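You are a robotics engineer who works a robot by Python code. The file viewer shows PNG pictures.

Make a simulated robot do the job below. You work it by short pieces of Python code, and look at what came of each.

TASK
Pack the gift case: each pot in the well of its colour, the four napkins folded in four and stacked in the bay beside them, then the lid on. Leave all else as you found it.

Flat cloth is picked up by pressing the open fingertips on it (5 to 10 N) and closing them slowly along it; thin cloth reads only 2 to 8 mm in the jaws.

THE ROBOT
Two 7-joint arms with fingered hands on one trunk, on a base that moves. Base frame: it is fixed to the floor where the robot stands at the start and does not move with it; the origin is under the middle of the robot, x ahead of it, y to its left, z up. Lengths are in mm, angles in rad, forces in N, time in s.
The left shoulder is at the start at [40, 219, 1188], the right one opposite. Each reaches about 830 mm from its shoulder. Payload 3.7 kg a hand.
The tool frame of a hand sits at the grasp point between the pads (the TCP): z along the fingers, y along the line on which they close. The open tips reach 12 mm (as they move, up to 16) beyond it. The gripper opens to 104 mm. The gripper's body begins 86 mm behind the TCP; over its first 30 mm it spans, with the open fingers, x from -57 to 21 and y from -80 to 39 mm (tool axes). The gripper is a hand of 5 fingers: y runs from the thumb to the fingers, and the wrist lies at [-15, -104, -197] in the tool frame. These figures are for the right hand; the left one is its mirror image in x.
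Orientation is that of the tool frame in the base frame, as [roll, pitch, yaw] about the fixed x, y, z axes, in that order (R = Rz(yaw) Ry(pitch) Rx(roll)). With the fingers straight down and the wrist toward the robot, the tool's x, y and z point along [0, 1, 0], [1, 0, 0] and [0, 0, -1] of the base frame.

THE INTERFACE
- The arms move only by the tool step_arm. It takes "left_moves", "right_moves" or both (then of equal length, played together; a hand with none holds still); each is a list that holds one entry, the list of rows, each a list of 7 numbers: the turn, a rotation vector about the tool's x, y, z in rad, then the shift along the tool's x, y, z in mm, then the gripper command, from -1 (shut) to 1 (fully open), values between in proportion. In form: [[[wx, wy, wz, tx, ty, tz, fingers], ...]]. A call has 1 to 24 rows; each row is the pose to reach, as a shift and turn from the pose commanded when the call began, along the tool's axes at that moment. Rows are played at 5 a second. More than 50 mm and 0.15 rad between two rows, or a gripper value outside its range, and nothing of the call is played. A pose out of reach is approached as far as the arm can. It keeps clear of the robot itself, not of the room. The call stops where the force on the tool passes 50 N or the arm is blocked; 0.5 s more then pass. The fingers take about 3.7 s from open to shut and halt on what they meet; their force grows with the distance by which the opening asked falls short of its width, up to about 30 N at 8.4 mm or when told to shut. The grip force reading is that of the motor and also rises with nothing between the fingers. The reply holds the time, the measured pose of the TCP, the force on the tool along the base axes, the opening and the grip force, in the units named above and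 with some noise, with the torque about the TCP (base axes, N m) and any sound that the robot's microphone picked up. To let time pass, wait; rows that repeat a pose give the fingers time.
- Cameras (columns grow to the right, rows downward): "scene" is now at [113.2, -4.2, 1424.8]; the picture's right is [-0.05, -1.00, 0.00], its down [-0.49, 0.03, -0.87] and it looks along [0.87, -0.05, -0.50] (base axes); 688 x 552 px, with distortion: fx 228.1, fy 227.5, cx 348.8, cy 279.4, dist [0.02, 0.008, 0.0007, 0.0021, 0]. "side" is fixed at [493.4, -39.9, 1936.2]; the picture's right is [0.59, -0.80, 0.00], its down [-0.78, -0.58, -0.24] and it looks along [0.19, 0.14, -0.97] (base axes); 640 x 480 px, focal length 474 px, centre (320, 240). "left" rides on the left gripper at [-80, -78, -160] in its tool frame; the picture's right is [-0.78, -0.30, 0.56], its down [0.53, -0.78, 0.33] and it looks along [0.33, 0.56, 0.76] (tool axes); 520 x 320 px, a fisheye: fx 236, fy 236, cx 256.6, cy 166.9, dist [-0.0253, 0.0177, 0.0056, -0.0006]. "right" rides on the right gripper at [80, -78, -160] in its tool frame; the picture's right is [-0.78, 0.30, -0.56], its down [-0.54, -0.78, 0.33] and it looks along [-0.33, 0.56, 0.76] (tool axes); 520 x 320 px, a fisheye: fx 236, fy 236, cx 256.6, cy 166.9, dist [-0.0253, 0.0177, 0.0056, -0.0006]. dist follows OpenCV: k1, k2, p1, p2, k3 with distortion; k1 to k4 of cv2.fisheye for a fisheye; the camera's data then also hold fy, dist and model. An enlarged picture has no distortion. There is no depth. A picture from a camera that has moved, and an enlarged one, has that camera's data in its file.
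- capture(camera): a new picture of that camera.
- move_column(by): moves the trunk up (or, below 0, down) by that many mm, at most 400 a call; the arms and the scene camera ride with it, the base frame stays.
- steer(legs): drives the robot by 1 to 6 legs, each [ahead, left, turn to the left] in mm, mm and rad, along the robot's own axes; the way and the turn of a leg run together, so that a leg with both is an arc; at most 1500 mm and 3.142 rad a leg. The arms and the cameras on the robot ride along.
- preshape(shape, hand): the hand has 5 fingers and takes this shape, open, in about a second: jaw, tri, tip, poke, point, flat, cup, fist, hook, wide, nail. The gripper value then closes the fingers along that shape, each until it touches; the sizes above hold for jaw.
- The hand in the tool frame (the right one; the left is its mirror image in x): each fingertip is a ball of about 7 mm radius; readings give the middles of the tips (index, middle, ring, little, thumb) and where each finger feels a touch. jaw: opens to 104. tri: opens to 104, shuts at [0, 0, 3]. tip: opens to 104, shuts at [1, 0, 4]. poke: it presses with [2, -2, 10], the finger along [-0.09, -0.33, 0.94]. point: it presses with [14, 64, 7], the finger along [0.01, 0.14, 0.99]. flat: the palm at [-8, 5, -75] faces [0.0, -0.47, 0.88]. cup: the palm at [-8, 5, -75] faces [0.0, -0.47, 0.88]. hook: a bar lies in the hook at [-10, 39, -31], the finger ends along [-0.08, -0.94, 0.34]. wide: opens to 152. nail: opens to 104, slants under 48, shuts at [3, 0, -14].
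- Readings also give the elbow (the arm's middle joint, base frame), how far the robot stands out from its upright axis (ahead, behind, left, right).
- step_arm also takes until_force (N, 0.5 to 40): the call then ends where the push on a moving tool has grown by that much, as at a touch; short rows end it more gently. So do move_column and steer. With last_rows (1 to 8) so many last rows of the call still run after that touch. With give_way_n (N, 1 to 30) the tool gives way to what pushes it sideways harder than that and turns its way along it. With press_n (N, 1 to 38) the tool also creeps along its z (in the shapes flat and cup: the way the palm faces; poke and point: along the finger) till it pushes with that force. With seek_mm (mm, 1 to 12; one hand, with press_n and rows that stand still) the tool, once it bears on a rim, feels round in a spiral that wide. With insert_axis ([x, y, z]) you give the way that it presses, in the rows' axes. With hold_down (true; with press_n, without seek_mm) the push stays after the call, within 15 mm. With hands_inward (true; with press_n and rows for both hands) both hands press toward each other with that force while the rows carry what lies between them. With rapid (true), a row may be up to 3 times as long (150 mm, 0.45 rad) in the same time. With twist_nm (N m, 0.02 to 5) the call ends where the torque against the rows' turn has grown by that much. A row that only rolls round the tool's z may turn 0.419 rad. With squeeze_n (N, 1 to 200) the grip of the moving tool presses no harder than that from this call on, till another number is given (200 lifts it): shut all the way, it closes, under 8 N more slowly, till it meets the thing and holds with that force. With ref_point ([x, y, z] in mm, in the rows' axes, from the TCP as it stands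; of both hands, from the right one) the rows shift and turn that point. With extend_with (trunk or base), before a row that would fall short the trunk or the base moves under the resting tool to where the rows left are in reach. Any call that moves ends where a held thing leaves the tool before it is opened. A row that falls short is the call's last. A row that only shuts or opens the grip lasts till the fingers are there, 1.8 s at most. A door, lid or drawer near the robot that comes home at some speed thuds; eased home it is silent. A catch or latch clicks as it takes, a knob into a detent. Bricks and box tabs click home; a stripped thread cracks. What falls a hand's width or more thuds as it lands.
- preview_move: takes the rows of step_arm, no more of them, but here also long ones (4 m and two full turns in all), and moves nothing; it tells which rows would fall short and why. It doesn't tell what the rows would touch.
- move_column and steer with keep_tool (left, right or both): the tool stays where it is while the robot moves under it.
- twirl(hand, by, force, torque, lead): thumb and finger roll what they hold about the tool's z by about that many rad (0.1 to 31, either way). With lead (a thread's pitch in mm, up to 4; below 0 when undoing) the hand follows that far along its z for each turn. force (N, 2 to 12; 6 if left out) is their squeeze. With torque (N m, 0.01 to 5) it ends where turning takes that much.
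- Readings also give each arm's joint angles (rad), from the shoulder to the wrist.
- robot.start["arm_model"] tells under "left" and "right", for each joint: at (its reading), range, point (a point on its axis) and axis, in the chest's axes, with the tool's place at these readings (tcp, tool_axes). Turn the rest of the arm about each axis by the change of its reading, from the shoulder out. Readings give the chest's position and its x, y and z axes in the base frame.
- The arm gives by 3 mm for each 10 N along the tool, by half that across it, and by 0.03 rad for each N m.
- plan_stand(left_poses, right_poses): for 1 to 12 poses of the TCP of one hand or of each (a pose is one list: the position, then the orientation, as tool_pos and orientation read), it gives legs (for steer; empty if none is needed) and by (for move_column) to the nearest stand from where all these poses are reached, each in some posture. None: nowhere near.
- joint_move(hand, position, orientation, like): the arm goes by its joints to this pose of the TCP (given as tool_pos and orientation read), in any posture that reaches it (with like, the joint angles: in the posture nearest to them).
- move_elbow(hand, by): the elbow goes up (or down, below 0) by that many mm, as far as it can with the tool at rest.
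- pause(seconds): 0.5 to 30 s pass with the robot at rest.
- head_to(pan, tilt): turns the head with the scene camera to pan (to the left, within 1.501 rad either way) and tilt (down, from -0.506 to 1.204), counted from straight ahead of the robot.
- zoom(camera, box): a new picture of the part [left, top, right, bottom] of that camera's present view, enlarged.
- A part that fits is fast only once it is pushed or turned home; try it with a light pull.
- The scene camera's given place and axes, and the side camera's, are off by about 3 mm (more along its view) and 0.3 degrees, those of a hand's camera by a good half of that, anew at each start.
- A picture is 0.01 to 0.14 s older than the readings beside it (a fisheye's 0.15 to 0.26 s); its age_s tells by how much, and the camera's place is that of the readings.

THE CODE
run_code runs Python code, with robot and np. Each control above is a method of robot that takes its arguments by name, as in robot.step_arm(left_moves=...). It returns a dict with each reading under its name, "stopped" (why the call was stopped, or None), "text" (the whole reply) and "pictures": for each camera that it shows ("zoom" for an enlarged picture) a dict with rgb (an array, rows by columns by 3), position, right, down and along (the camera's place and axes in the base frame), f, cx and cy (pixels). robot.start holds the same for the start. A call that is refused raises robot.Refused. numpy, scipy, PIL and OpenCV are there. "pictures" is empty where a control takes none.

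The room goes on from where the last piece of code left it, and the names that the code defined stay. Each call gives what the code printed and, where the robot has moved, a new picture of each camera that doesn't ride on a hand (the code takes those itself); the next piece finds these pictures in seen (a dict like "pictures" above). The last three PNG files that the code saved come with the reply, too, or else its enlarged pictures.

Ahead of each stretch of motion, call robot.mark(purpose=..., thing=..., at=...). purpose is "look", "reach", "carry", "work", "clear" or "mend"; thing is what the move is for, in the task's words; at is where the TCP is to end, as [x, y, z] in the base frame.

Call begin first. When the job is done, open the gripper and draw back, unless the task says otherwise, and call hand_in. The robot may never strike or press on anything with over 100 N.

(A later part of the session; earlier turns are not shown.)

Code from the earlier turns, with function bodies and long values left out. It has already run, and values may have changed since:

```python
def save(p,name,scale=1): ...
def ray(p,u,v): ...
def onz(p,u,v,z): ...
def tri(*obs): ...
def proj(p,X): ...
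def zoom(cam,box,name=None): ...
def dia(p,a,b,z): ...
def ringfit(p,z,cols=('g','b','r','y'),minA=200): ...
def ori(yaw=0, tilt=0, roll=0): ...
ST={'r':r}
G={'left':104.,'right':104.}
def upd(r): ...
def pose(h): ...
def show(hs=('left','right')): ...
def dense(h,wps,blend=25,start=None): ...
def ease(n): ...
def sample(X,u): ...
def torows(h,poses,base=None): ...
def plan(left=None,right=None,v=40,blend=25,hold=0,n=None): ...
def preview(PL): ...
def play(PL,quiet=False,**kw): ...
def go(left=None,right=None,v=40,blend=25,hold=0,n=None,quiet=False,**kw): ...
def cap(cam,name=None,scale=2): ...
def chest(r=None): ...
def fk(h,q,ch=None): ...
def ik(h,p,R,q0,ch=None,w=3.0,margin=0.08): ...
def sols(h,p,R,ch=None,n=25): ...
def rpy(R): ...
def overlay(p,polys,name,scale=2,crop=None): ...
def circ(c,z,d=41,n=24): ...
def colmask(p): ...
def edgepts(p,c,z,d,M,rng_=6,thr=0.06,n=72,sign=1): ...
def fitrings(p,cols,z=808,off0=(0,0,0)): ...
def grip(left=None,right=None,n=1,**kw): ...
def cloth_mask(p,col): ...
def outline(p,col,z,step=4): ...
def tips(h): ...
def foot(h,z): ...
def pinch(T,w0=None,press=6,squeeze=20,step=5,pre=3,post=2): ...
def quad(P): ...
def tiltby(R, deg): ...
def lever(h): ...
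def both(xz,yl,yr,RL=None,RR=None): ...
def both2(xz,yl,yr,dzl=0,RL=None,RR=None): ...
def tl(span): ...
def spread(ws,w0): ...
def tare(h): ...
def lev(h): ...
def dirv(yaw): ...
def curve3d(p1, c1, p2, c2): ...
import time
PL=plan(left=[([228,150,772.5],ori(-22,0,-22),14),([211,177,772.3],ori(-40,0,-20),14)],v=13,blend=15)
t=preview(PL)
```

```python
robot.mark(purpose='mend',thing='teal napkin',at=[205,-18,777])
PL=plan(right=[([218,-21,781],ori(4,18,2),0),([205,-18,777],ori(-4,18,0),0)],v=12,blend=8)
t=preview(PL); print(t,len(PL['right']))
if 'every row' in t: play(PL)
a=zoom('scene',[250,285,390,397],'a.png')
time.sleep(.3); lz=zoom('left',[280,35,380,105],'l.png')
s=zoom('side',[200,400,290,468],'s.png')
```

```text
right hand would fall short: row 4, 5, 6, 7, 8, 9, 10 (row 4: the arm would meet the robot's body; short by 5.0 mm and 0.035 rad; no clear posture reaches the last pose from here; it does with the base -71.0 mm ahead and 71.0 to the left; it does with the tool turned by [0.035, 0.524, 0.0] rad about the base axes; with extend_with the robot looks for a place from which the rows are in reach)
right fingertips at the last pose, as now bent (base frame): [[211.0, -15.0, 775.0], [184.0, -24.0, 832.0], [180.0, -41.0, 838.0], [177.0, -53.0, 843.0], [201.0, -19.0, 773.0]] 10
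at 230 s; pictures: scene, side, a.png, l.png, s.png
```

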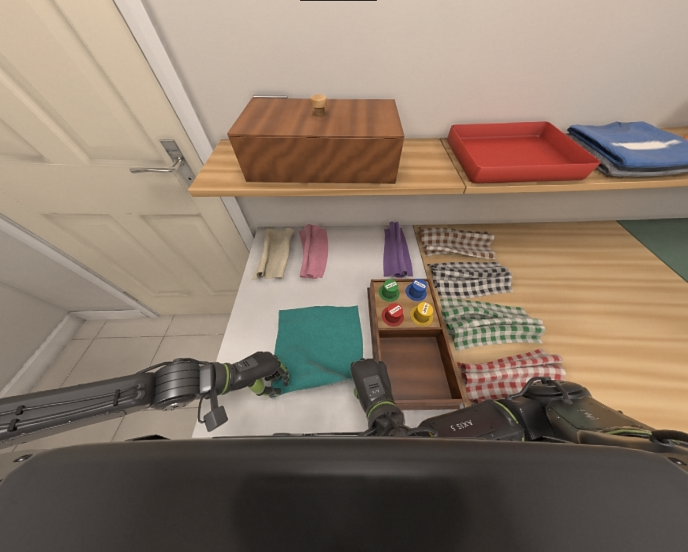

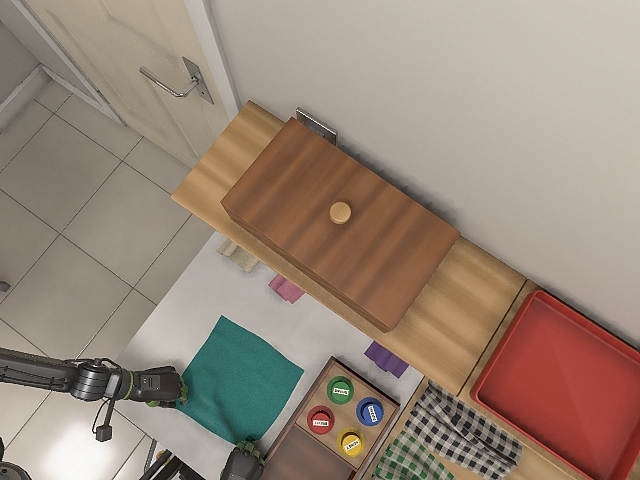

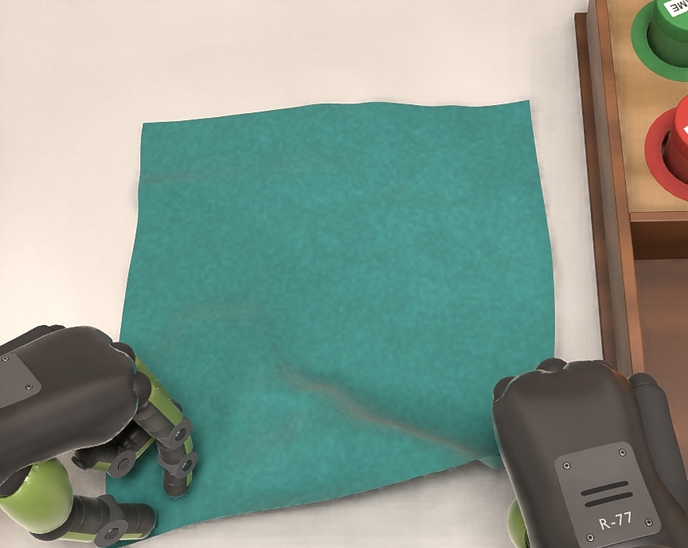

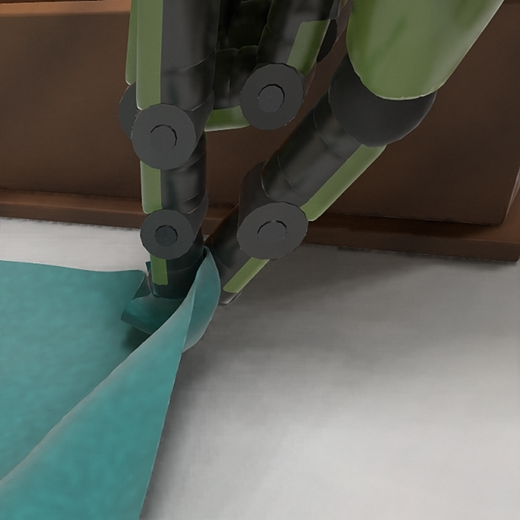

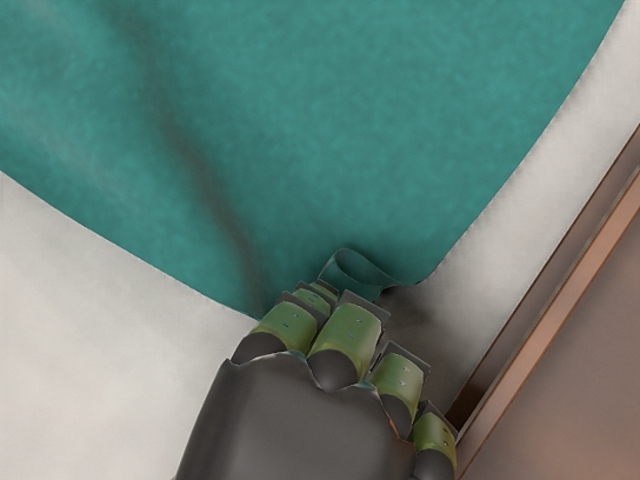

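```python
for (x,yaw,tl) in [(203,12,0),(203,12,-8),(203,20,4),(203,5,-8),(203,25,8),(195,15,-10)]:
    PL=plan(right=[([x,-22,777],ori(yaw,tl,0),0)],v=12,blend=8)
    print(x,yaw,tl,preview(PL)[:130].split('\n')[0],len(PL['right']))
```

```text
203 12 0 every row is in reach 10
203 12 -8 every row is in reach 14
203 20 4 every row is in reach 9
203 5 -8 every row is in reach 14
203 25 8 every row is in reach 9
195 15 -10 every row is in reach 15
at 230 s; pictures: scene, side
```

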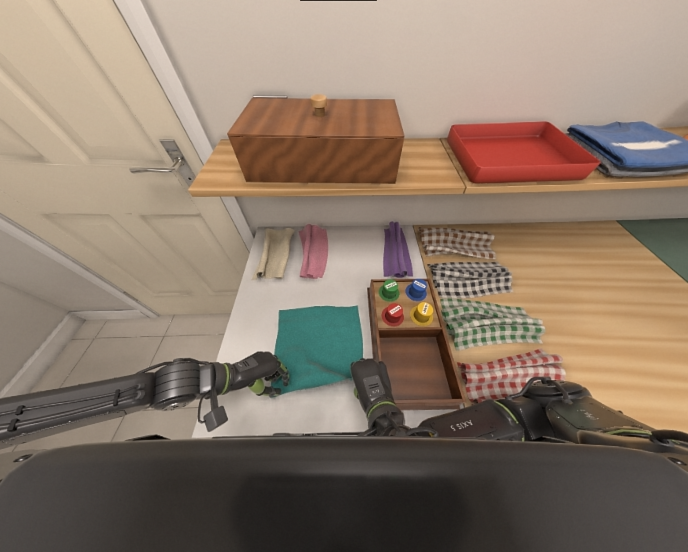

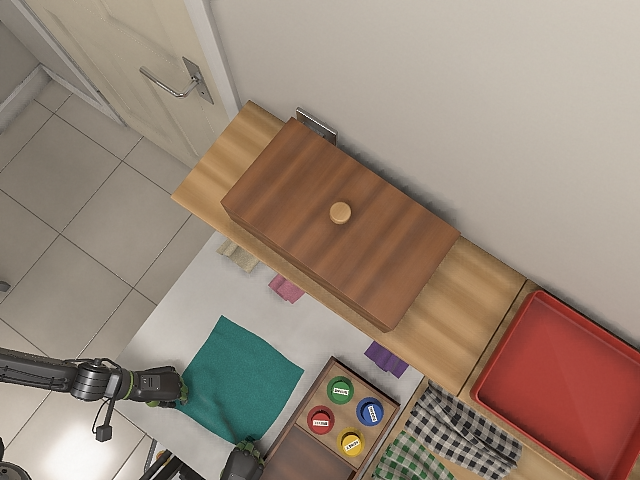

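```python
PL=plan(right=[([203,-21,779],ori(12,2,0),0)],v=12,blend=8)
t=preview(PL)
if 'every row' in t: play(PL)
a=zoom('scene',[250,285,390,397],'a.png')
time.sleep(.3); lz=zoom('left',[280,35,380,105],'l.png')
s=zoom('side',[190,400,280,468],'s.png')
```

```text
t 232.3 stopped None {}
  right [203.2 -20.5 779.8] yaw 12.4 z-axis [0.033, 0.011, -0.999] F [-1.3, 0.3, -0.4] w 0.0 gf 8.2 elb [148.1, -344.2, 918.0] {}
  >> ["right joints allow a turn about the tool's z of: [0.0, -1.92]"]
at 232 s; pictures: scene, side, a.png, l.png, s.png
```

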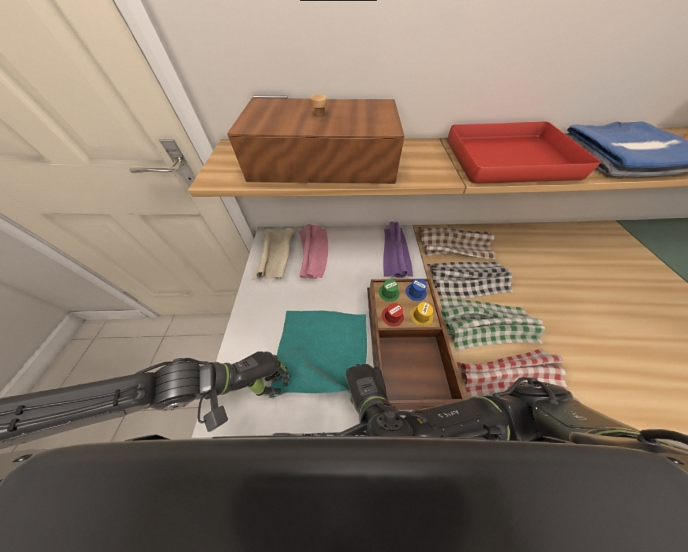

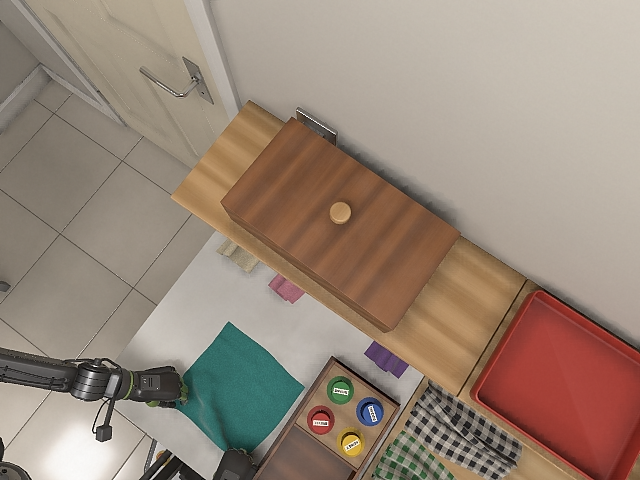

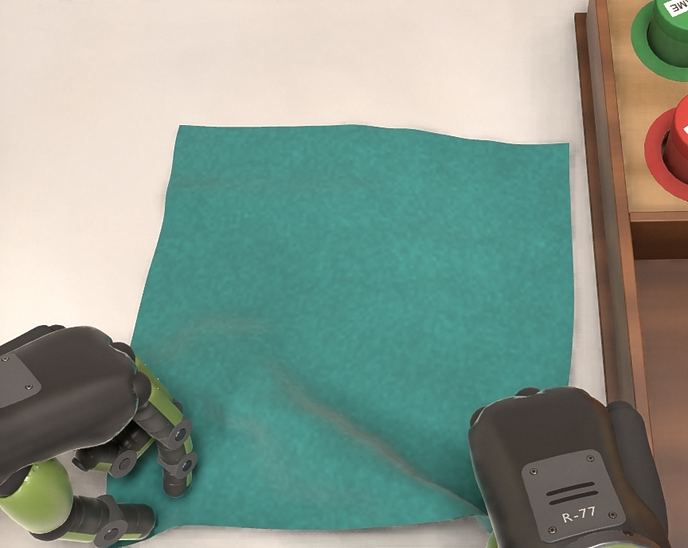

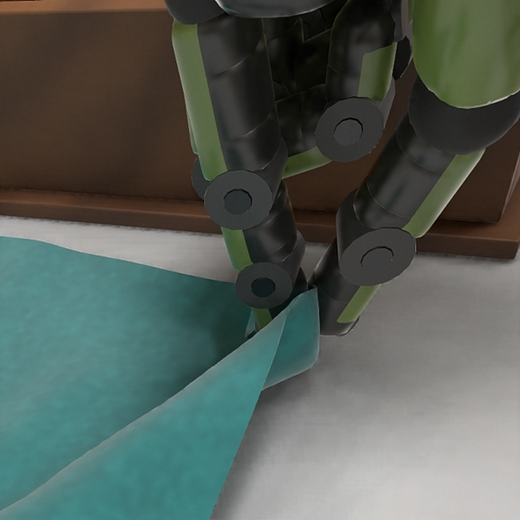

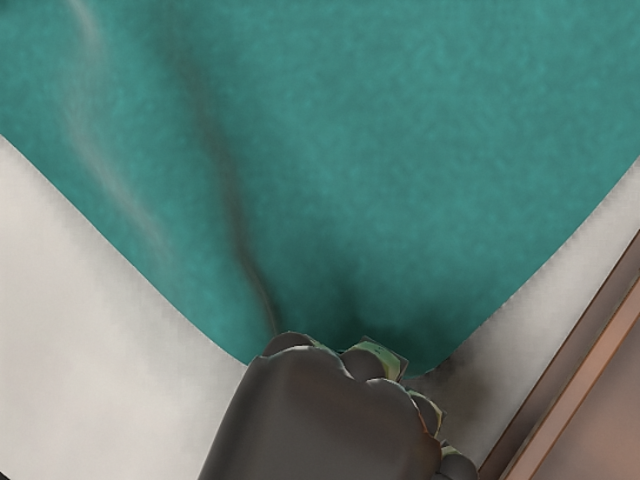

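```python
robot.mark(purpose='mend',thing='teal napkin',at=[182,-34,800])
PL=plan(right=[([200,-21.5,776.5],ori(14,0,0),8),([190,-28,775.5],ori(18,-5,0),12),([174,-38,776],ori(24,-11,0),14),([170,-38,803],ori(26,-14,0),20)],v=11,blend=6)
t=preview(PL); print(t,len(PL['right']))
```

```text
right hand would fall short: row 10, 11, 12, 13 (row 10: the arm would meet the robot's body; short by 4.0 mm and 0.017 rad; the last pose is in reach with the trunk moved by -350.0 mm; with extend_with the robot looks for a place from which the rows are in reach)
right fingertips at the last pose, as now bent (base frame): [[172.0, -34.0, 798.0], [184.0, -40.0, 860.0], [192.0, -55.0, 867.0], [198.0, -66.0, 873.0], [166.0, -41.0, 801.0]] 13
at 232 s; pictures: scene, side
```

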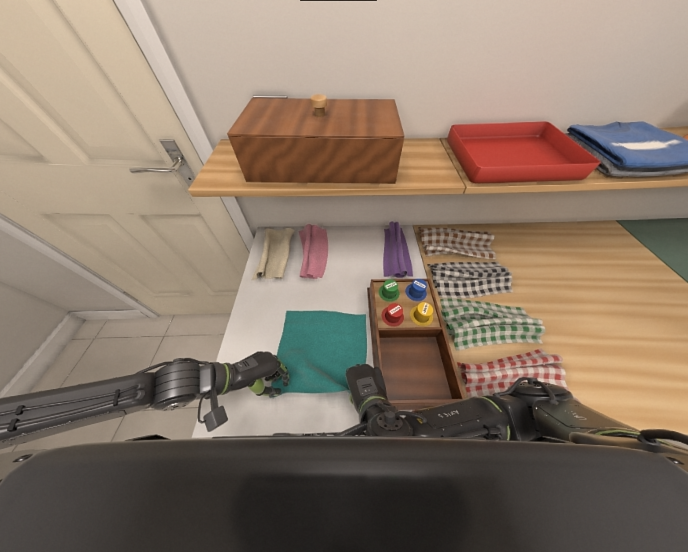

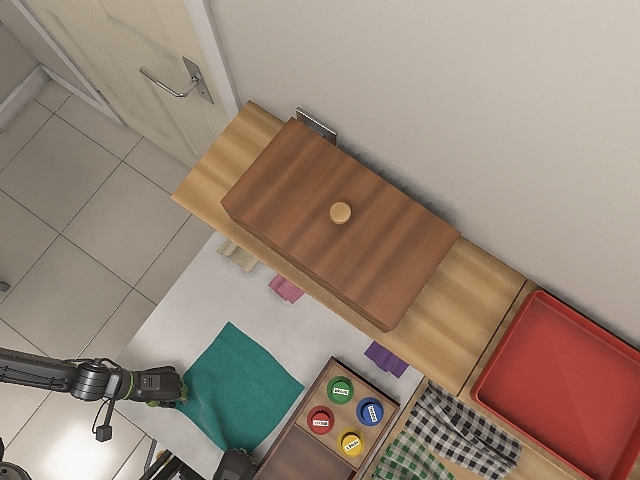

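```python
for xe,tl in [(178,-16),(181,-16),(184,-18)]:
    PL=plan(right=[([200,-21.5,776.5],ori(14,0,0),8),([191,-28,775.5],ori(17,-7,0),12),([xe,-37,776],ori(20,tl,0),14),([xe+2,-37,796],ori(20,tl,0),18),([215,-32,830],ori(14,-10,0),30)],v=13,blend=6)
    t=preview(PL); print(t.split('\n')[0][:120],len(PL['right']))
    if 'every row' in t: 
        play(PL); break
a=zoom('scene',[250,285,390,397],'a.png')
time.sleep(.3); lz=zoom('left',[240,20,400,125],'l.png')
s=zoom('side',[150,345,330,480],'s.png')
```

```text
every row is in reach 16
t 235.9 stopped None {}
  right [215.4 -32.6 829.6] yaw 13.4 z-axis [-0.17, -0.045, -0.984] F [-1.7, 0.5, -0.2] w 30.2 gf 0.1 elb [188.0, -332.1, 932.2] {}
  >> ["right joints allow a turn about the tool's z of: [0.0, -4.887]"]
at 236 s; pictures: scene, side, a.png, l.png, s.png
```

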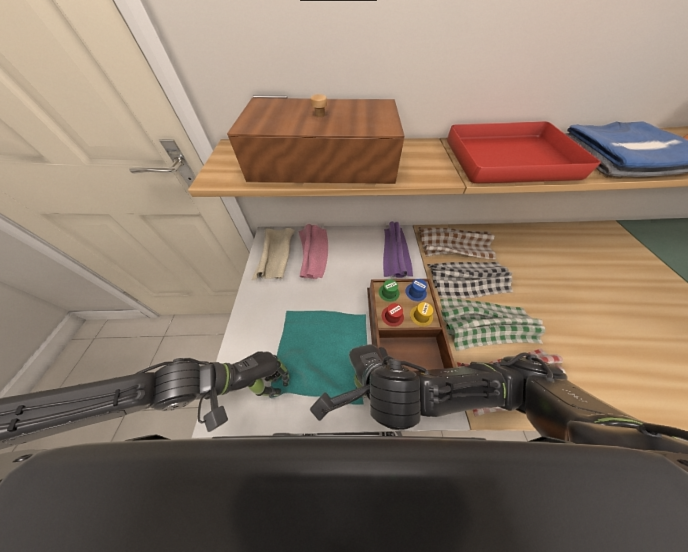

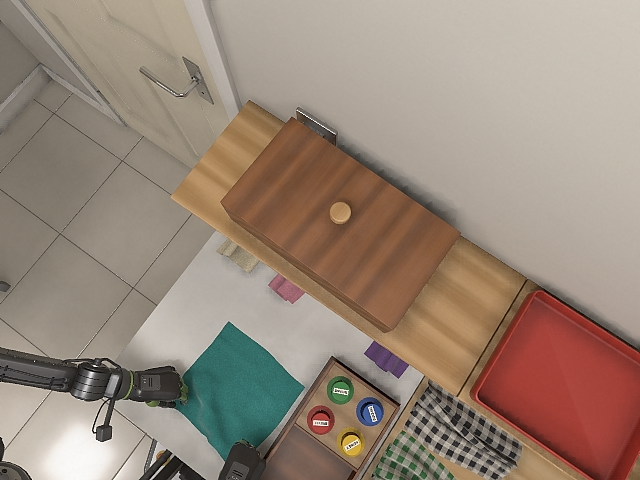

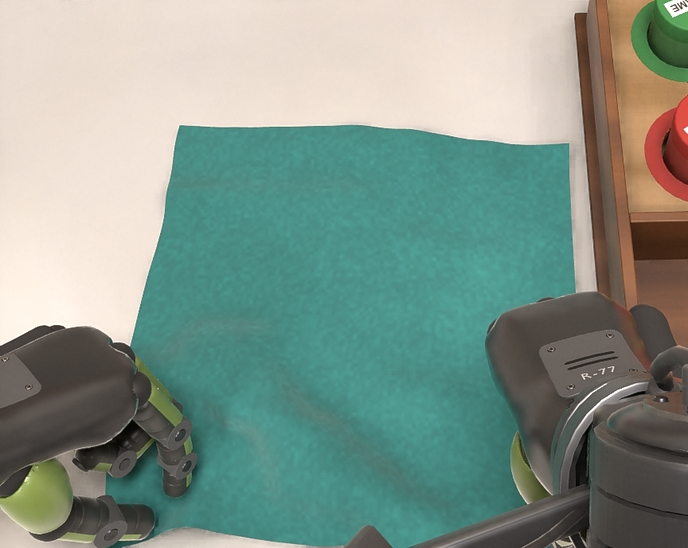

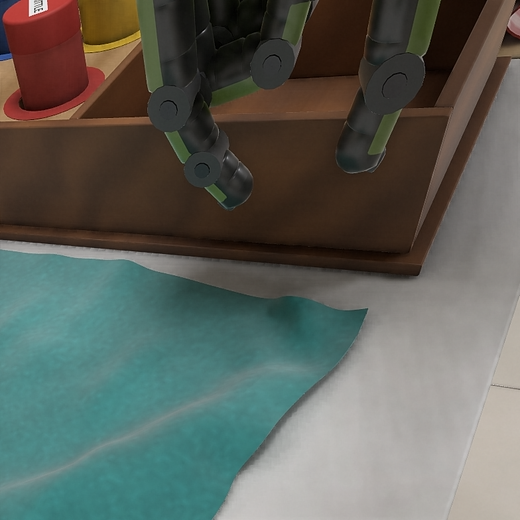

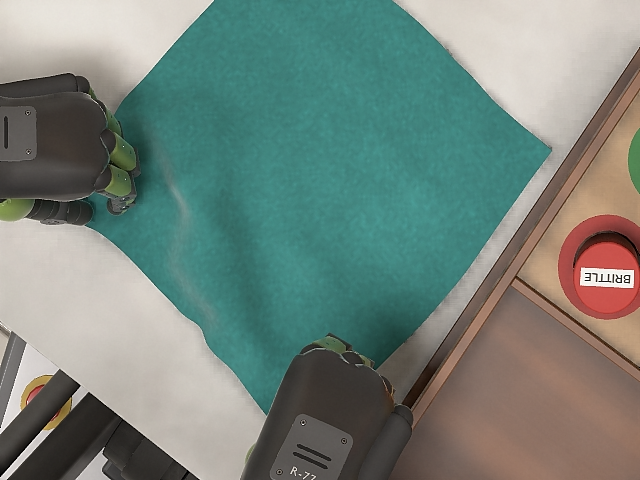

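```python
a=zoom('scene',[255,295,395,407],'a.png')
rz=zoom('right',[10,20,170,130],'r.png')
l=cap('left','l.png')
print('nr (left cam)',onz(lz,367,309,761).round(1))
P=outline(a,'teal',755.5,step=12); print(P[:,:2].round().astype(int).tolist())
```

```text
nr (left cam) [175.7 -30.4 761. ]
[[429, 92], [428, 99], [428, 107], [428, 115], [428, 122], [428, 130], [428, 137], [428, 145], [427, 153], [427, 160], [427, 168], [427, 175], [427, 183], [428, 191], [425, 195], [416, 196], [408, 196], [400, 195], [392, 195], [384, 196], [376, 195], [368, 195], [360, 194], [353, 196], [345, 196], [338, 197], [331, 198], [324, 199], [316, 199], [309, 200], [303, 199], [296, 200], [289, 200], [283, 195], [277, 188], [270, 181], [264, 174], [258, 168], [252, 165], [246, 159], [240, 159], [234, 157], [228, 154], [223, 156], [217, 156], [212, 161], [213, 167], [219, 170], [224, 171], [230, 176], [236, 177], [233, 182], [228, 186], [222, 190], [221, 196], [221, 201], [215, 200], [210, 195], [208, 189], [208, 183], [206, 177], [201, 173], [195, 172], [192, 174], [194, 168], [196, 163], [197, 157], [197, 150], [196, 144], [195, 138], [194, 131], [193, 125], [192, 119], [191, 113], [190, 106], [190, 100], [189, 94], [189, 88], [188, 82], [189, 76], [191, 70], [197, 64], [197, 58], [192, 52], [186, 46], [188, 40], [189, 34], [192, 28], [194, 22], [196, 16], [198, 10], [200, 4], [202, -2], [204, -9], [206, -15], [209, -20], [215, -15], [221, -13], [227, -12], [233, -12], [239, -13], [245, -16], [239, -19], [240, -22], [246, -19], [252, -18], [258, -14], [265, -11], [271, -7], [278, -4], [284, -2], [291, 0], [298, 0], [305, -5], [310, -12], [313, -19], [314, -26], [317, -32], [318, -39], [320, -46], [324, -51], [331, -51], [338, -51], [346, -50], [353, -50], [361, -51], [368, -50], [376, -51],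 [384, -50], [392, -50], [400, -50], [408, -51], [416, -50], [416, -43], [415, -35], [415, -28], [415, -20], [416, -13], [417, -5], [418, 2], [419, 10], [420, 17], [421, 25], [423, 33], [425, 40], [426, 48], [426, 56], [426, 63], [428, 71], [428, 78], [429, 86]]
at 236 s; pictures: a.png, r.png, l.png
```

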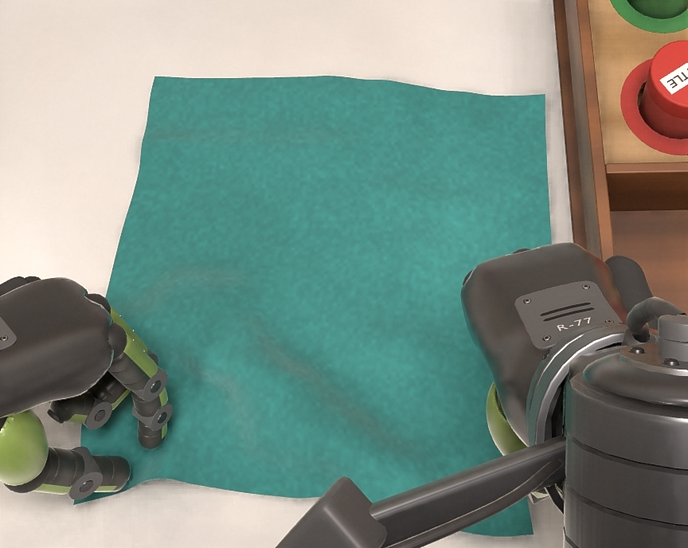

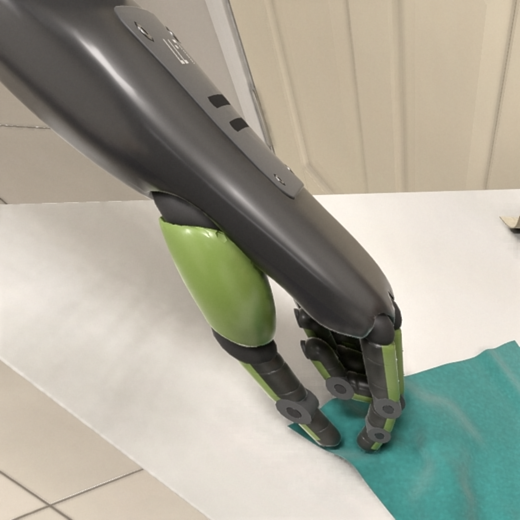

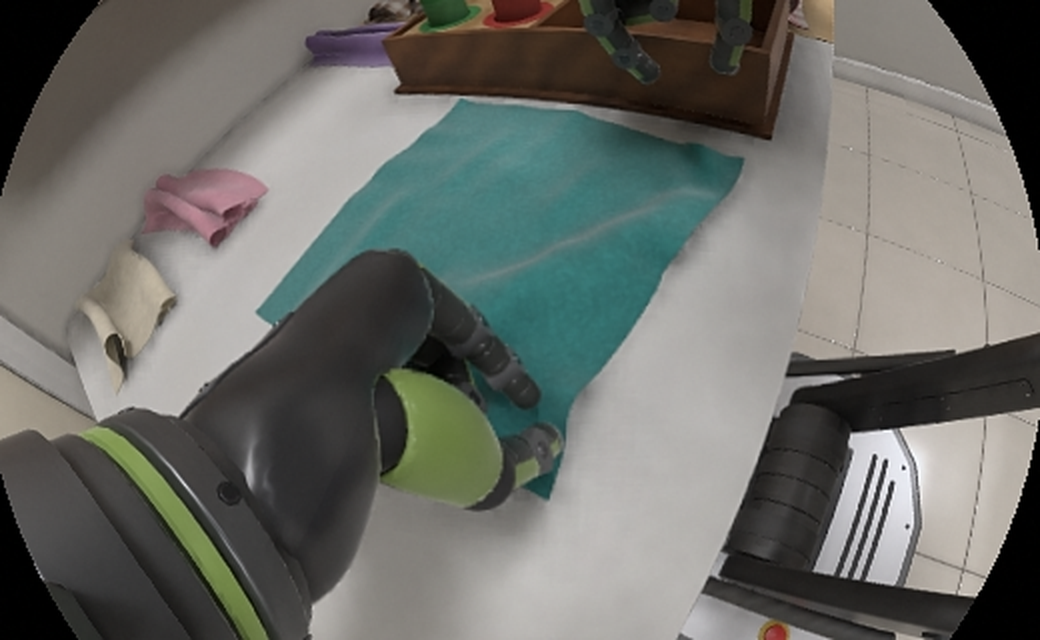

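```python
C=dict(fl=onz(a,155,76,755),fr=onz(a,545,95,755),nl=onz(a,74,504,755),nr=onz(a,532,535,755))
for k,v in C.items(): print(k,v.round(1))
ml=(C['fl']+C['nl'])/2; mr=(C['fr']+C['nr'])/2; print(ml,mr)
d=(ml-mr)/np.linalg.norm(ml-mr); yaw=np.degrees(np.arctan2(-d[0],d[1])); print('yaw',yaw)
nrm=np.array([d[1],-d[0],0])
pl=ml-d*21+nrm*5+np.array([2.5,0,0]); pr=mr+d*21+nrm*5+np.array([1.5,-6.5,0]); print(pl,pr)
RL=tiltby(ori(yaw,0,-14),-0.15); RR=tiltby(ori(yaw,0,7),0.25)
PL=plan(left=[([213,173,797],ori(-38,0,-19),18),([270,176,805],ori(-18,0,-16),40),([pl[0],pl[1],798],RL,44),([pl[0],pl[1],778],RL,44)],
        right=[([pr[0]-25,pr[1],822],ori(0,-3,5),44),([pr[0],pr[1],802],RR,44),([pr[0],pr[1],778],RR,44)],v=28,blend=14)
t=preview(PL); print(t,len(PL['left']))
```

```text
fl [429.1 195.4 755. ]
fr [416.2 -51.7 755. ]
nl [185.2 197.4 755. ]
nr [171.6 -34.9 755. ]
[307.13 196.42 755.  ] [293.91 -43.27 755.  ]
yaw -3.157465969682017
[313.47 175.18 755.  ] [301.56 -29.08 755.  ]
every row is in reach
left fingertips at the last pose, as now bent (base frame): [[325.0, 174.0, 770.0], [310.0, 197.0, 818.0], [308.0, 215.0, 822.0], [307.0, 228.0, 826.0], [301.0, 176.0, 772.0]]
right fingertips at the last pose, as now bent (base frame): [[323.0, -29.0, 774.0], [297.0, -43.0, 823.0], [293.0, -60.0, 830.0], [291.0, -72.0, 835.0], [279.0, -27.0, 775.0]] 11
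at 236 s; pictures: scene, side
```

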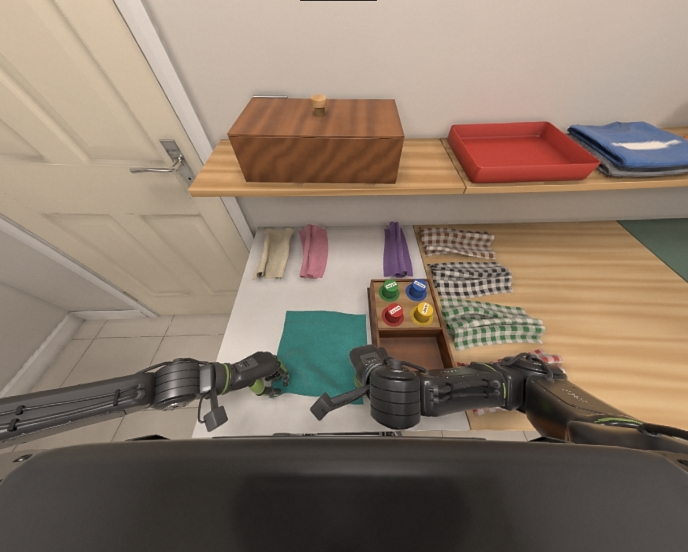

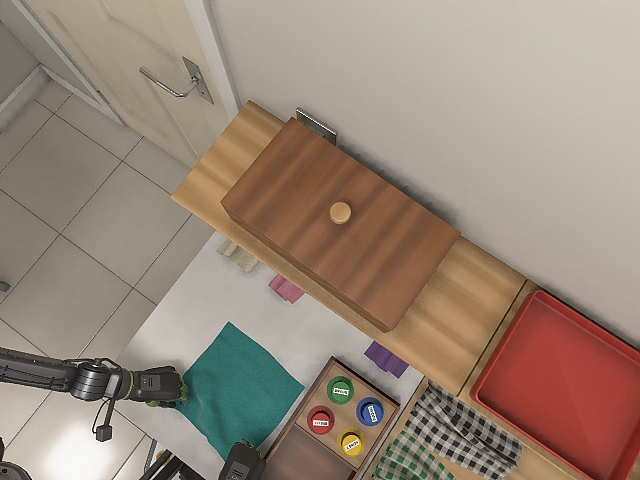

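```python
robot.mark(purpose='reach',thing='teal napkin',at=[float(pl[0]),float(pl[1]),771])
play(PL); tare('left'); tare('right')
time.sleep(.3)
l=cap('left'); r_=cap('right')
overlay(l,[foot('left',760)],'l.png'); overlay(r_,[foot('right',760)],'r.png')
a=zoom('scene',[255,295,395,407],'a.png')
print(tips('left').round(1)); print(tips('right').round(1))
```

```text
t 238.5 stopped None {}
  left [311.8 177.1 774.2] yaw -3.1 z-axis [-0.023, -0.235, -0.972] F [0.7, 0.2, -0.1] w 43.5 gf 0.1 elb [90.1, 496.1, 1043.0] {}
  right [303.8 -29.3 787.9] yaw -3.1 z-axis [0.03, 0.096, -0.995] F [-2.0, -0.5, 21.1] w 44.1 gf 0.0 elb [171.1, -347.1, 930.1] {'right_touch': [None, None, None, [-46.2, 15.8, -39.1], None]}
  >> ["left joints allow a turn about the tool's z of: [0.698, -1.222]", "right joints allow a turn about the tool's z of: [0.873, -1.745]"]
[[340.1 175.2 770.2]
 [310.1 197.6 818.4]
 [307.8 214.3 821.5]
 [307.1 228.5 825.6]
 [282.  178.1 771.7]]
[[332.9 -30.9 784.8]
 [297.9 -42.7 834.4]
 [294.1 -58.9 840.8]
 [291.2 -70.4 845.7]
 [274.6 -27.8 784.7]]
at 238 s; pictures: scene, side, l.png, r.png, a.png
```

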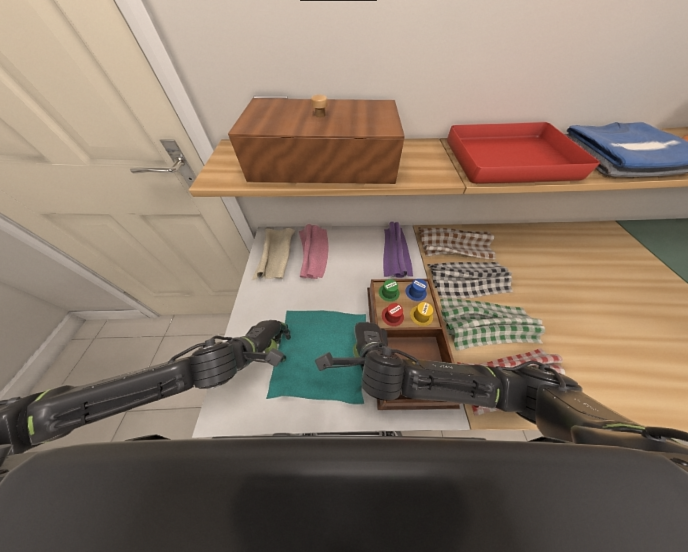

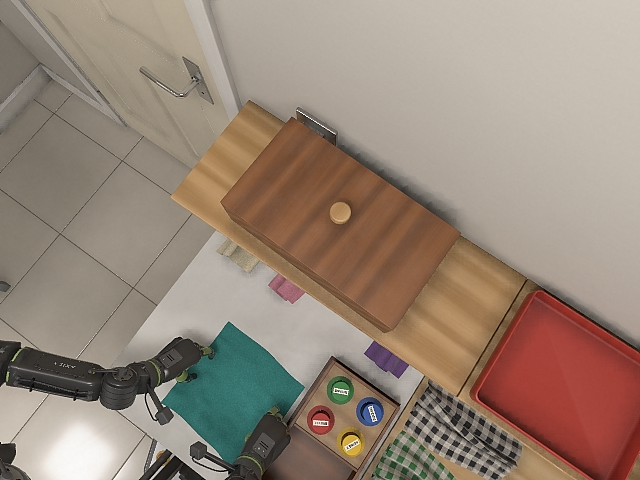

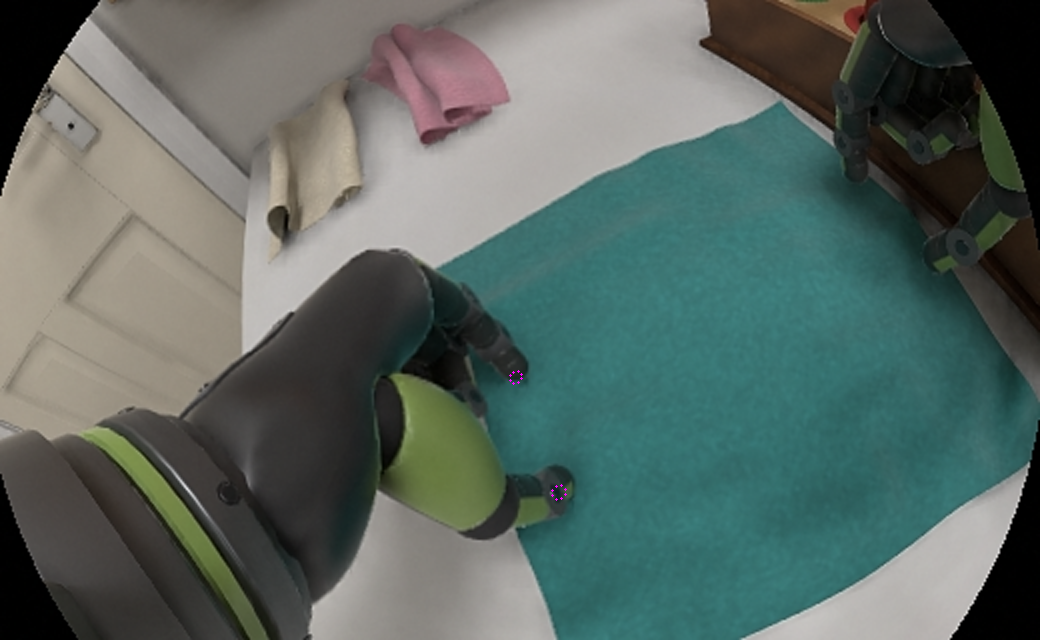

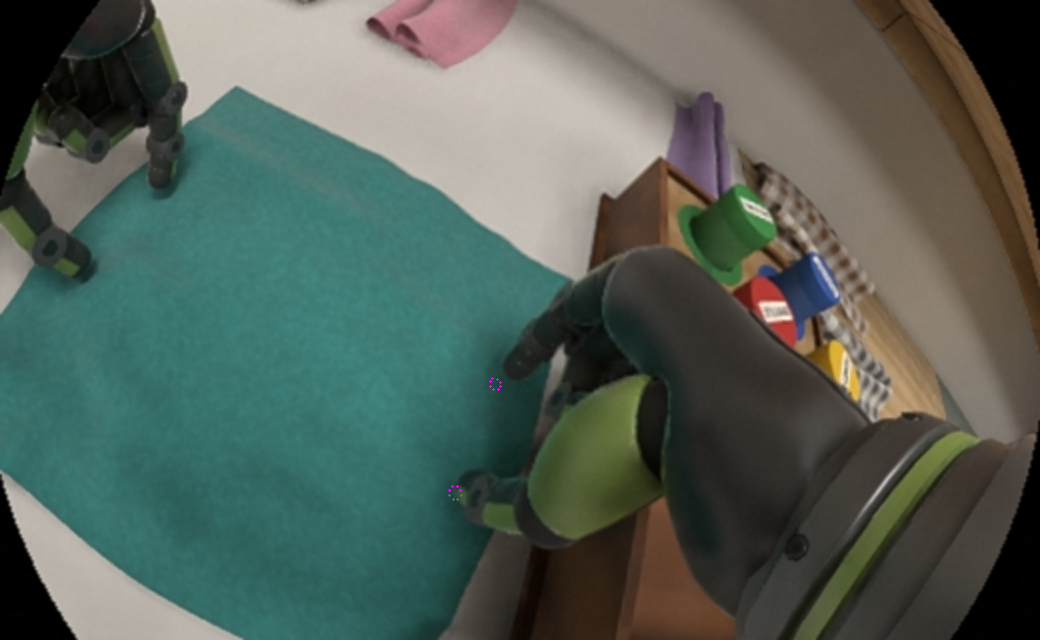

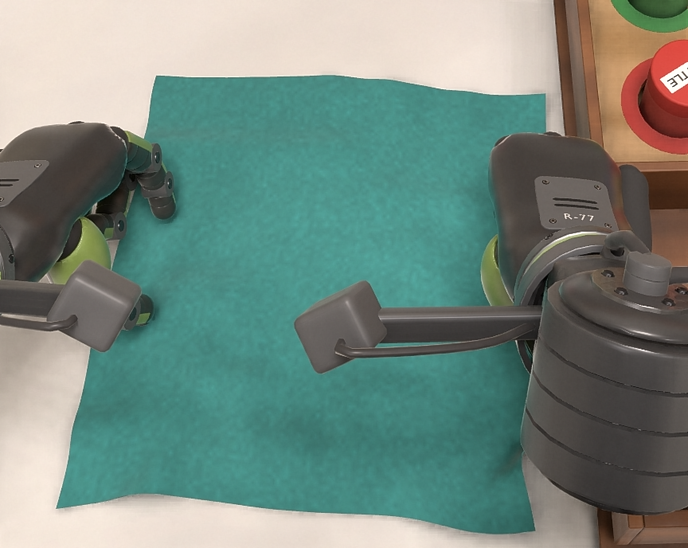

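```python
robot.mark(purpose='mend',thing='teal napkin',at=[302,-12,790])
base=(np.array([pr[0],pr[1],778.]),RR)
RR2=tiltby(ori(yaw,0,-2),0.25)
mid=tiltby(ori(yaw,0,4),0.25); mid2=tiltby(ori(yaw,0,1),0.25)
W=[(np.array([pr[0],-28.5,787.]),RR,44),(np.array([pr[0],-25,795.]),mid,44),(np.array([pr[0]+0.5,-17,796.]),mid2,44),(np.array([pr[0]+1,-13,792.]),RR2,44),(np.array([pr[0]+1,-12,790.]),RR2,44)]
r=upd(robot.step_arm(right_moves=[torows('right',W,base)])); show(('left','right'))
time.sleep(.3); l=cap('left','l.png'); lz=zoom('left',[360,0,500,140],'lz.png')
a=zoom('scene',[255,295,395,407],'a.png')
```

```text
t 239.7 stopped None {}
  left [312.6 177.8 773.1] yaw -3.1 z-axis [-0.024, -0.233, -0.972] F [0.6, 0.2, -0.3] w 43.5 gf 0.1 elb [88.9, 496.9, 1042.9] {}
  right [302.9 -11.6 790.6] yaw -2.9 z-axis [0.005, -0.037, -0.999] F [-1.3, 0.3, 0.0] w 44.1 gf 0.1 elb [193.1, -301.0, 923.0] {}
at 240 s; pictures: scene, side, l.png, lz.png, a.png
```

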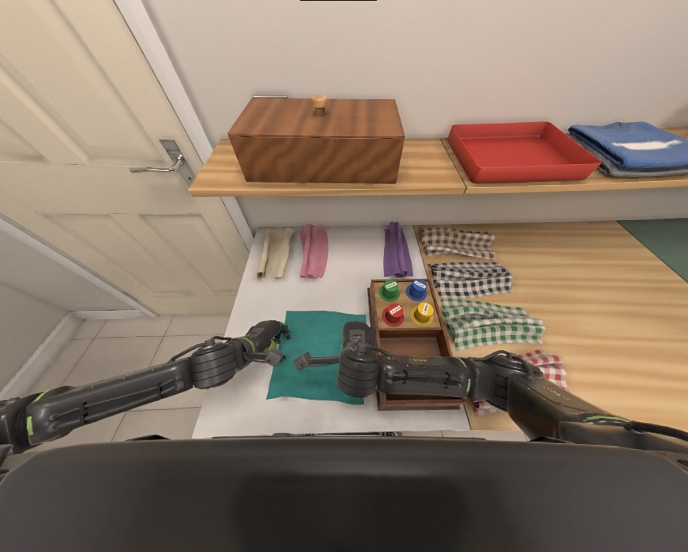

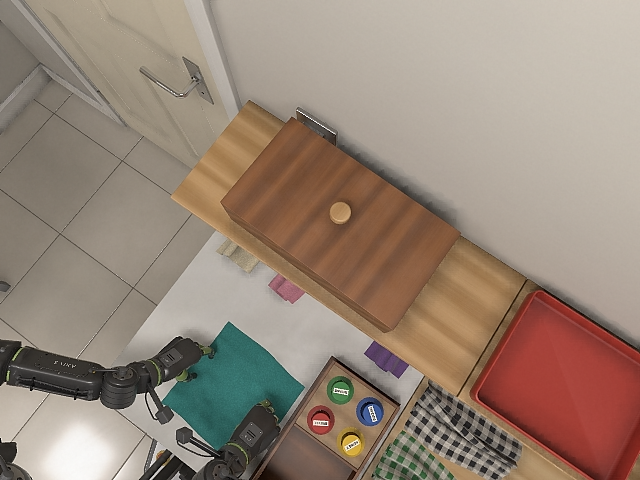

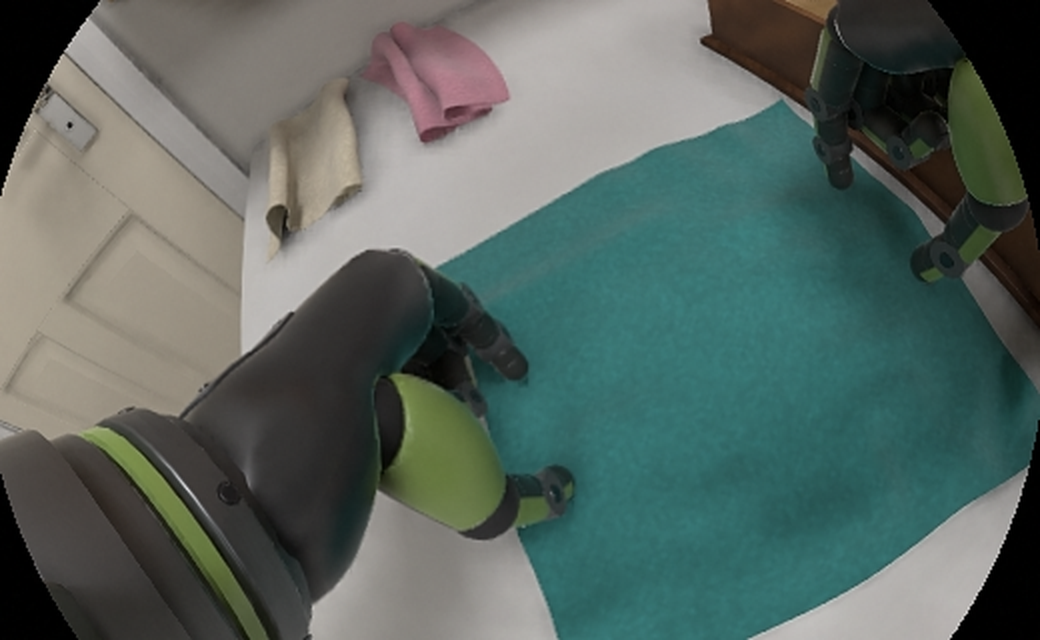

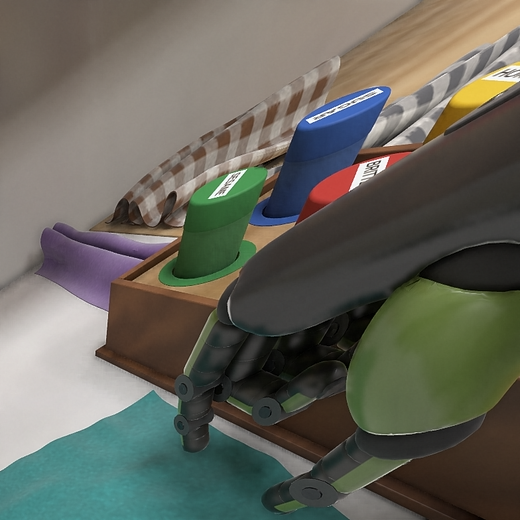

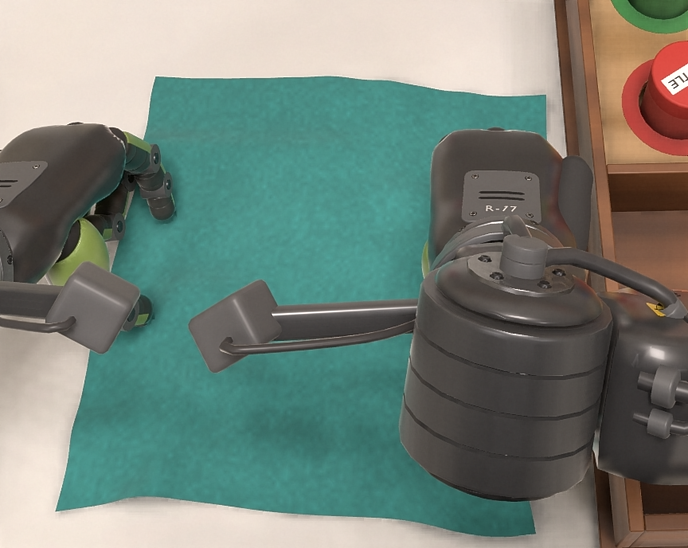

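```python
robot.mark(purpose='reach',thing='teal napkin',at=[302.5,-12,771])
tare('left'); tare('right')
TL=(np.array([313.5,175.5,772.3]),RL); TR=(np.array([302.6,-12,771.7]),RR2)
PL=plan(left=[(TL[0],TL[1],44)],right=[(TR[0],TR[1],44)],v=7)
t=preview(PL); print(t.split('\n')[0])
if 'every row' in t:
    r=play(PL,until_force=4)
    if not r['stopped']:
        r=play({'left':[(TL[0],TL[1],44)]*5,'right':[(TR[0],TR[1],44)]*5},press_n=7)
        print(lev('left'),lev('right'))
```

```text
every row is in reach
t 241.1 stopped None {}
  left [313.5 175.4 773.4] yaw -3.1 z-axis [-0.01, -0.241, -0.97] F [0.0, -0.1, 0.0] w 43.5 gf 0.0 elb [88.0, 496.0, 1040.7] {}
  right [302.5 -12.  771.8] yaw -3.2 z-axis [0.002, -0.028, -1.0] F [0.4, 0.1, 1.7] w 44.4 gf 0.1 elb [185.0, -306.0, 920.1] {'right_touch': [[2.9, 30.8, 11.6], None, None, None, None]}
  >> ["left joints allow a turn about the tool's z of: [0.873, -1.222]", "right joints allow a turn about the tool's z of: [0.698, -5.061]"]
t 242.6 stopped None {}
  left [314.2 174.2 771.1] yaw -3.2 z-axis [-0.017, -0.243, -0.97] F [-0.3, 0.8, 7.9] w 40.9 gf 0.1 elb [89.1, 494.8, 1039.1] {'left_touch': [[5.7, 30.7, 9.5], None, None, None, [6.5, -32.7, 11.3]]}
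  right [302.6 -11.5 772. ] yaw -3.2 z-axis [0.009, -0.036, -0.999] F [-0.4, -1.4, 8.6] w 42.0 gf 0.0 elb [184.9, -303.9, 920.1] {'right_touch': [[3.5, 31.2, 12.5], None, None, None, None]}
  >> ["left joints allow a turn about the tool's z of: [0.873, -1.222]", "right joints allow a turn about the tool's z of: [0.698, -4.887]"]
(7.5, 17.8) (7.5, -12.9)
at 243 s; pictures: scene, side
```

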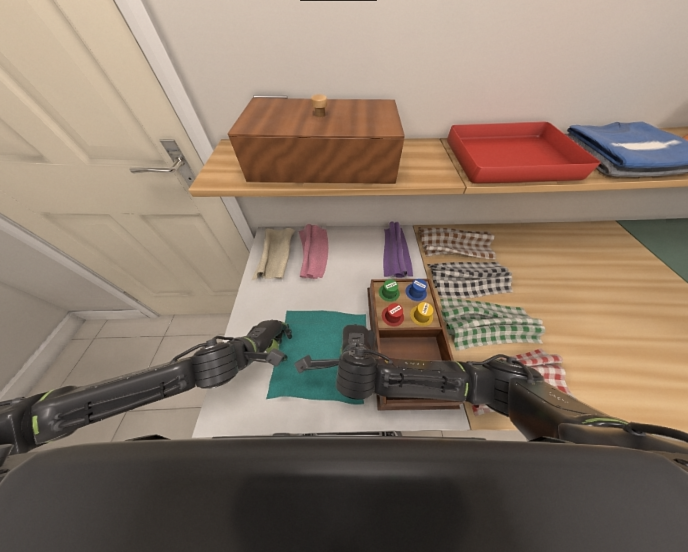

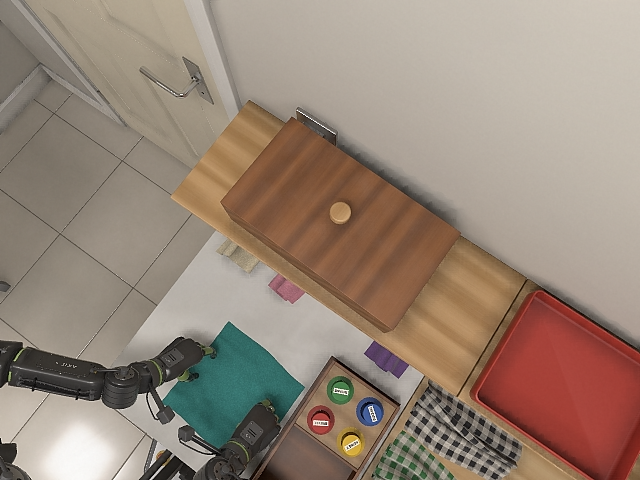

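```python
def bal(d,n=3,press=7):
    PL={h:[(pose(h)[0],tiltby(pose(h)[1],v),G[h])]*n for h,v in d.items()}
    r=play(PL,press_n=press); print({h:lev(h) for h in d})
bal({'left':0.25,'right':0.5})
```

```text
t 243.7 stopped None {}
  left [314.  174.5 770.2] yaw -3.2 z-axis [-0.01, -0.243, -0.97] F [-0.3, 0.7, 5.7] w 43.8 gf 6.2 elb [88.0, 494.9, 1039.1] {'left_touch': [[6.2, 30.0, 10.7], None, None, None, [5.6, -33.4, 11.4]]}
  right [302.2 -10.7 771.2] yaw -3.2 z-axis [0.011, -0.034, -0.999] F [0.4, -0.1, 8.1] w 40.3 gf 0.3 elb [184.9, -303.0, 919.0] {'right_touch': [[3.9, 27.1, 12.5], None, None, None, [3.9, -27.6, 10.5]]}
  >> ["left joints allow a turn about the tool's z of: [0.873, -1.222]", "right joints allow a turn about the tool's z of: [0.698, -5.061]"]
{'left': (5.4, 37.3), 'right': (6.7, -34.5)}
at 244 s; pictures: scene, side
```

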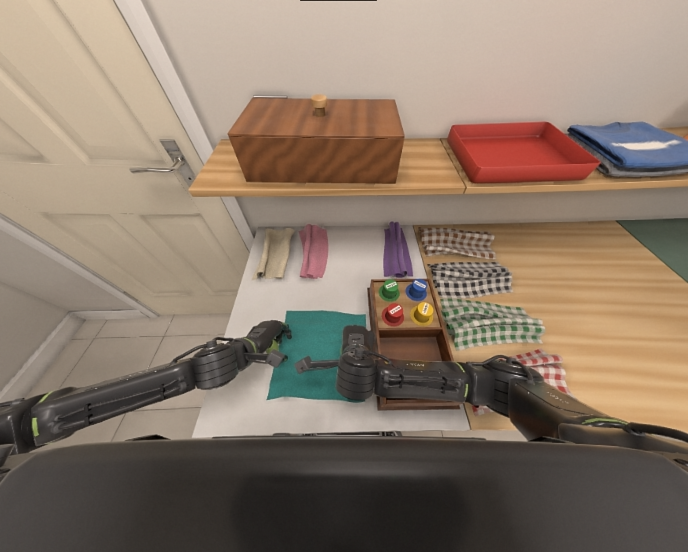

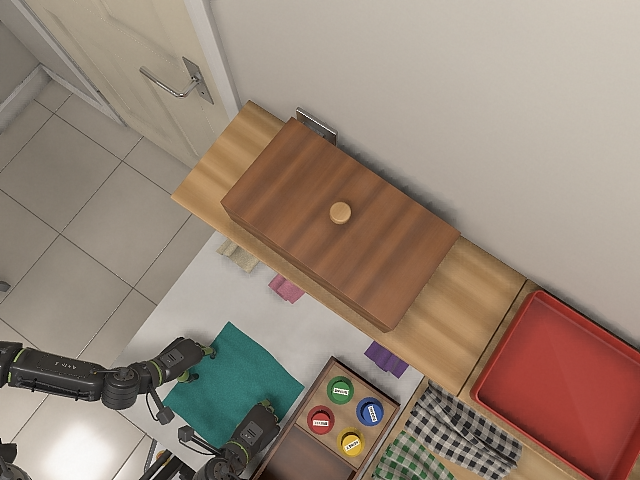

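```python
robot.mark(purpose='work',thing='teal napkin',at=[302,-11,771])
pinch({'left':pose('left'),'right':pose('right')},press=7,squeeze=200,step=4,pre=0,post=2)
for h in ('left','right'): print(h,np.array(ST['r'][h+'_fingertips'])[[0,4]].tolist())
time.sleep(.3); l=cap('left','l.png'); r_=cap('right','r.png')
a=zoom('scene',[255,295,395,407],'a.png')
```

```text
t 246.2 stopped stopped in row 3 (left hand): the held thing left the tool; the commanded pose is now the measured one {}
  left [314.5 173.3 770.6] yaw -3.3 z-axis [-0.014, -0.245, -0.969] F [0.0, -0.1, 8.2] w 34.5 gf 0.2 elb [88.8, 495.2, 1039.3] {'left_touch': [[5.0, 26.6, 10.1], None, None, None, [4.9, -31.4, 10.9]]}
  right [302.6 -11.1 772.6] yaw -3.2 z-axis [0.012, -0.037, -0.999] F [0.0, 0.0, 0.0] w 35.4 gf 0.1 elb [184.9, -303.0, 919.0] {}
  >> ["left joints allow a turn about the tool's z of: [0.873, -1.222]", "right joints allow a turn about the tool's z of: [0.698, -5.061]", 'stopped in row 3 (left hand): the held thing left the tool; the commanded pose is now the measured one']
left [[0.0, 24.6, 3.6], [-0.7, -27.8, 2.3]]
right [[-0.3, 24.1, 3.3], [0.7, -26.7, 3.2]]
at 246 s; pictures: scene, side, l.png, r.png, a.png
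```

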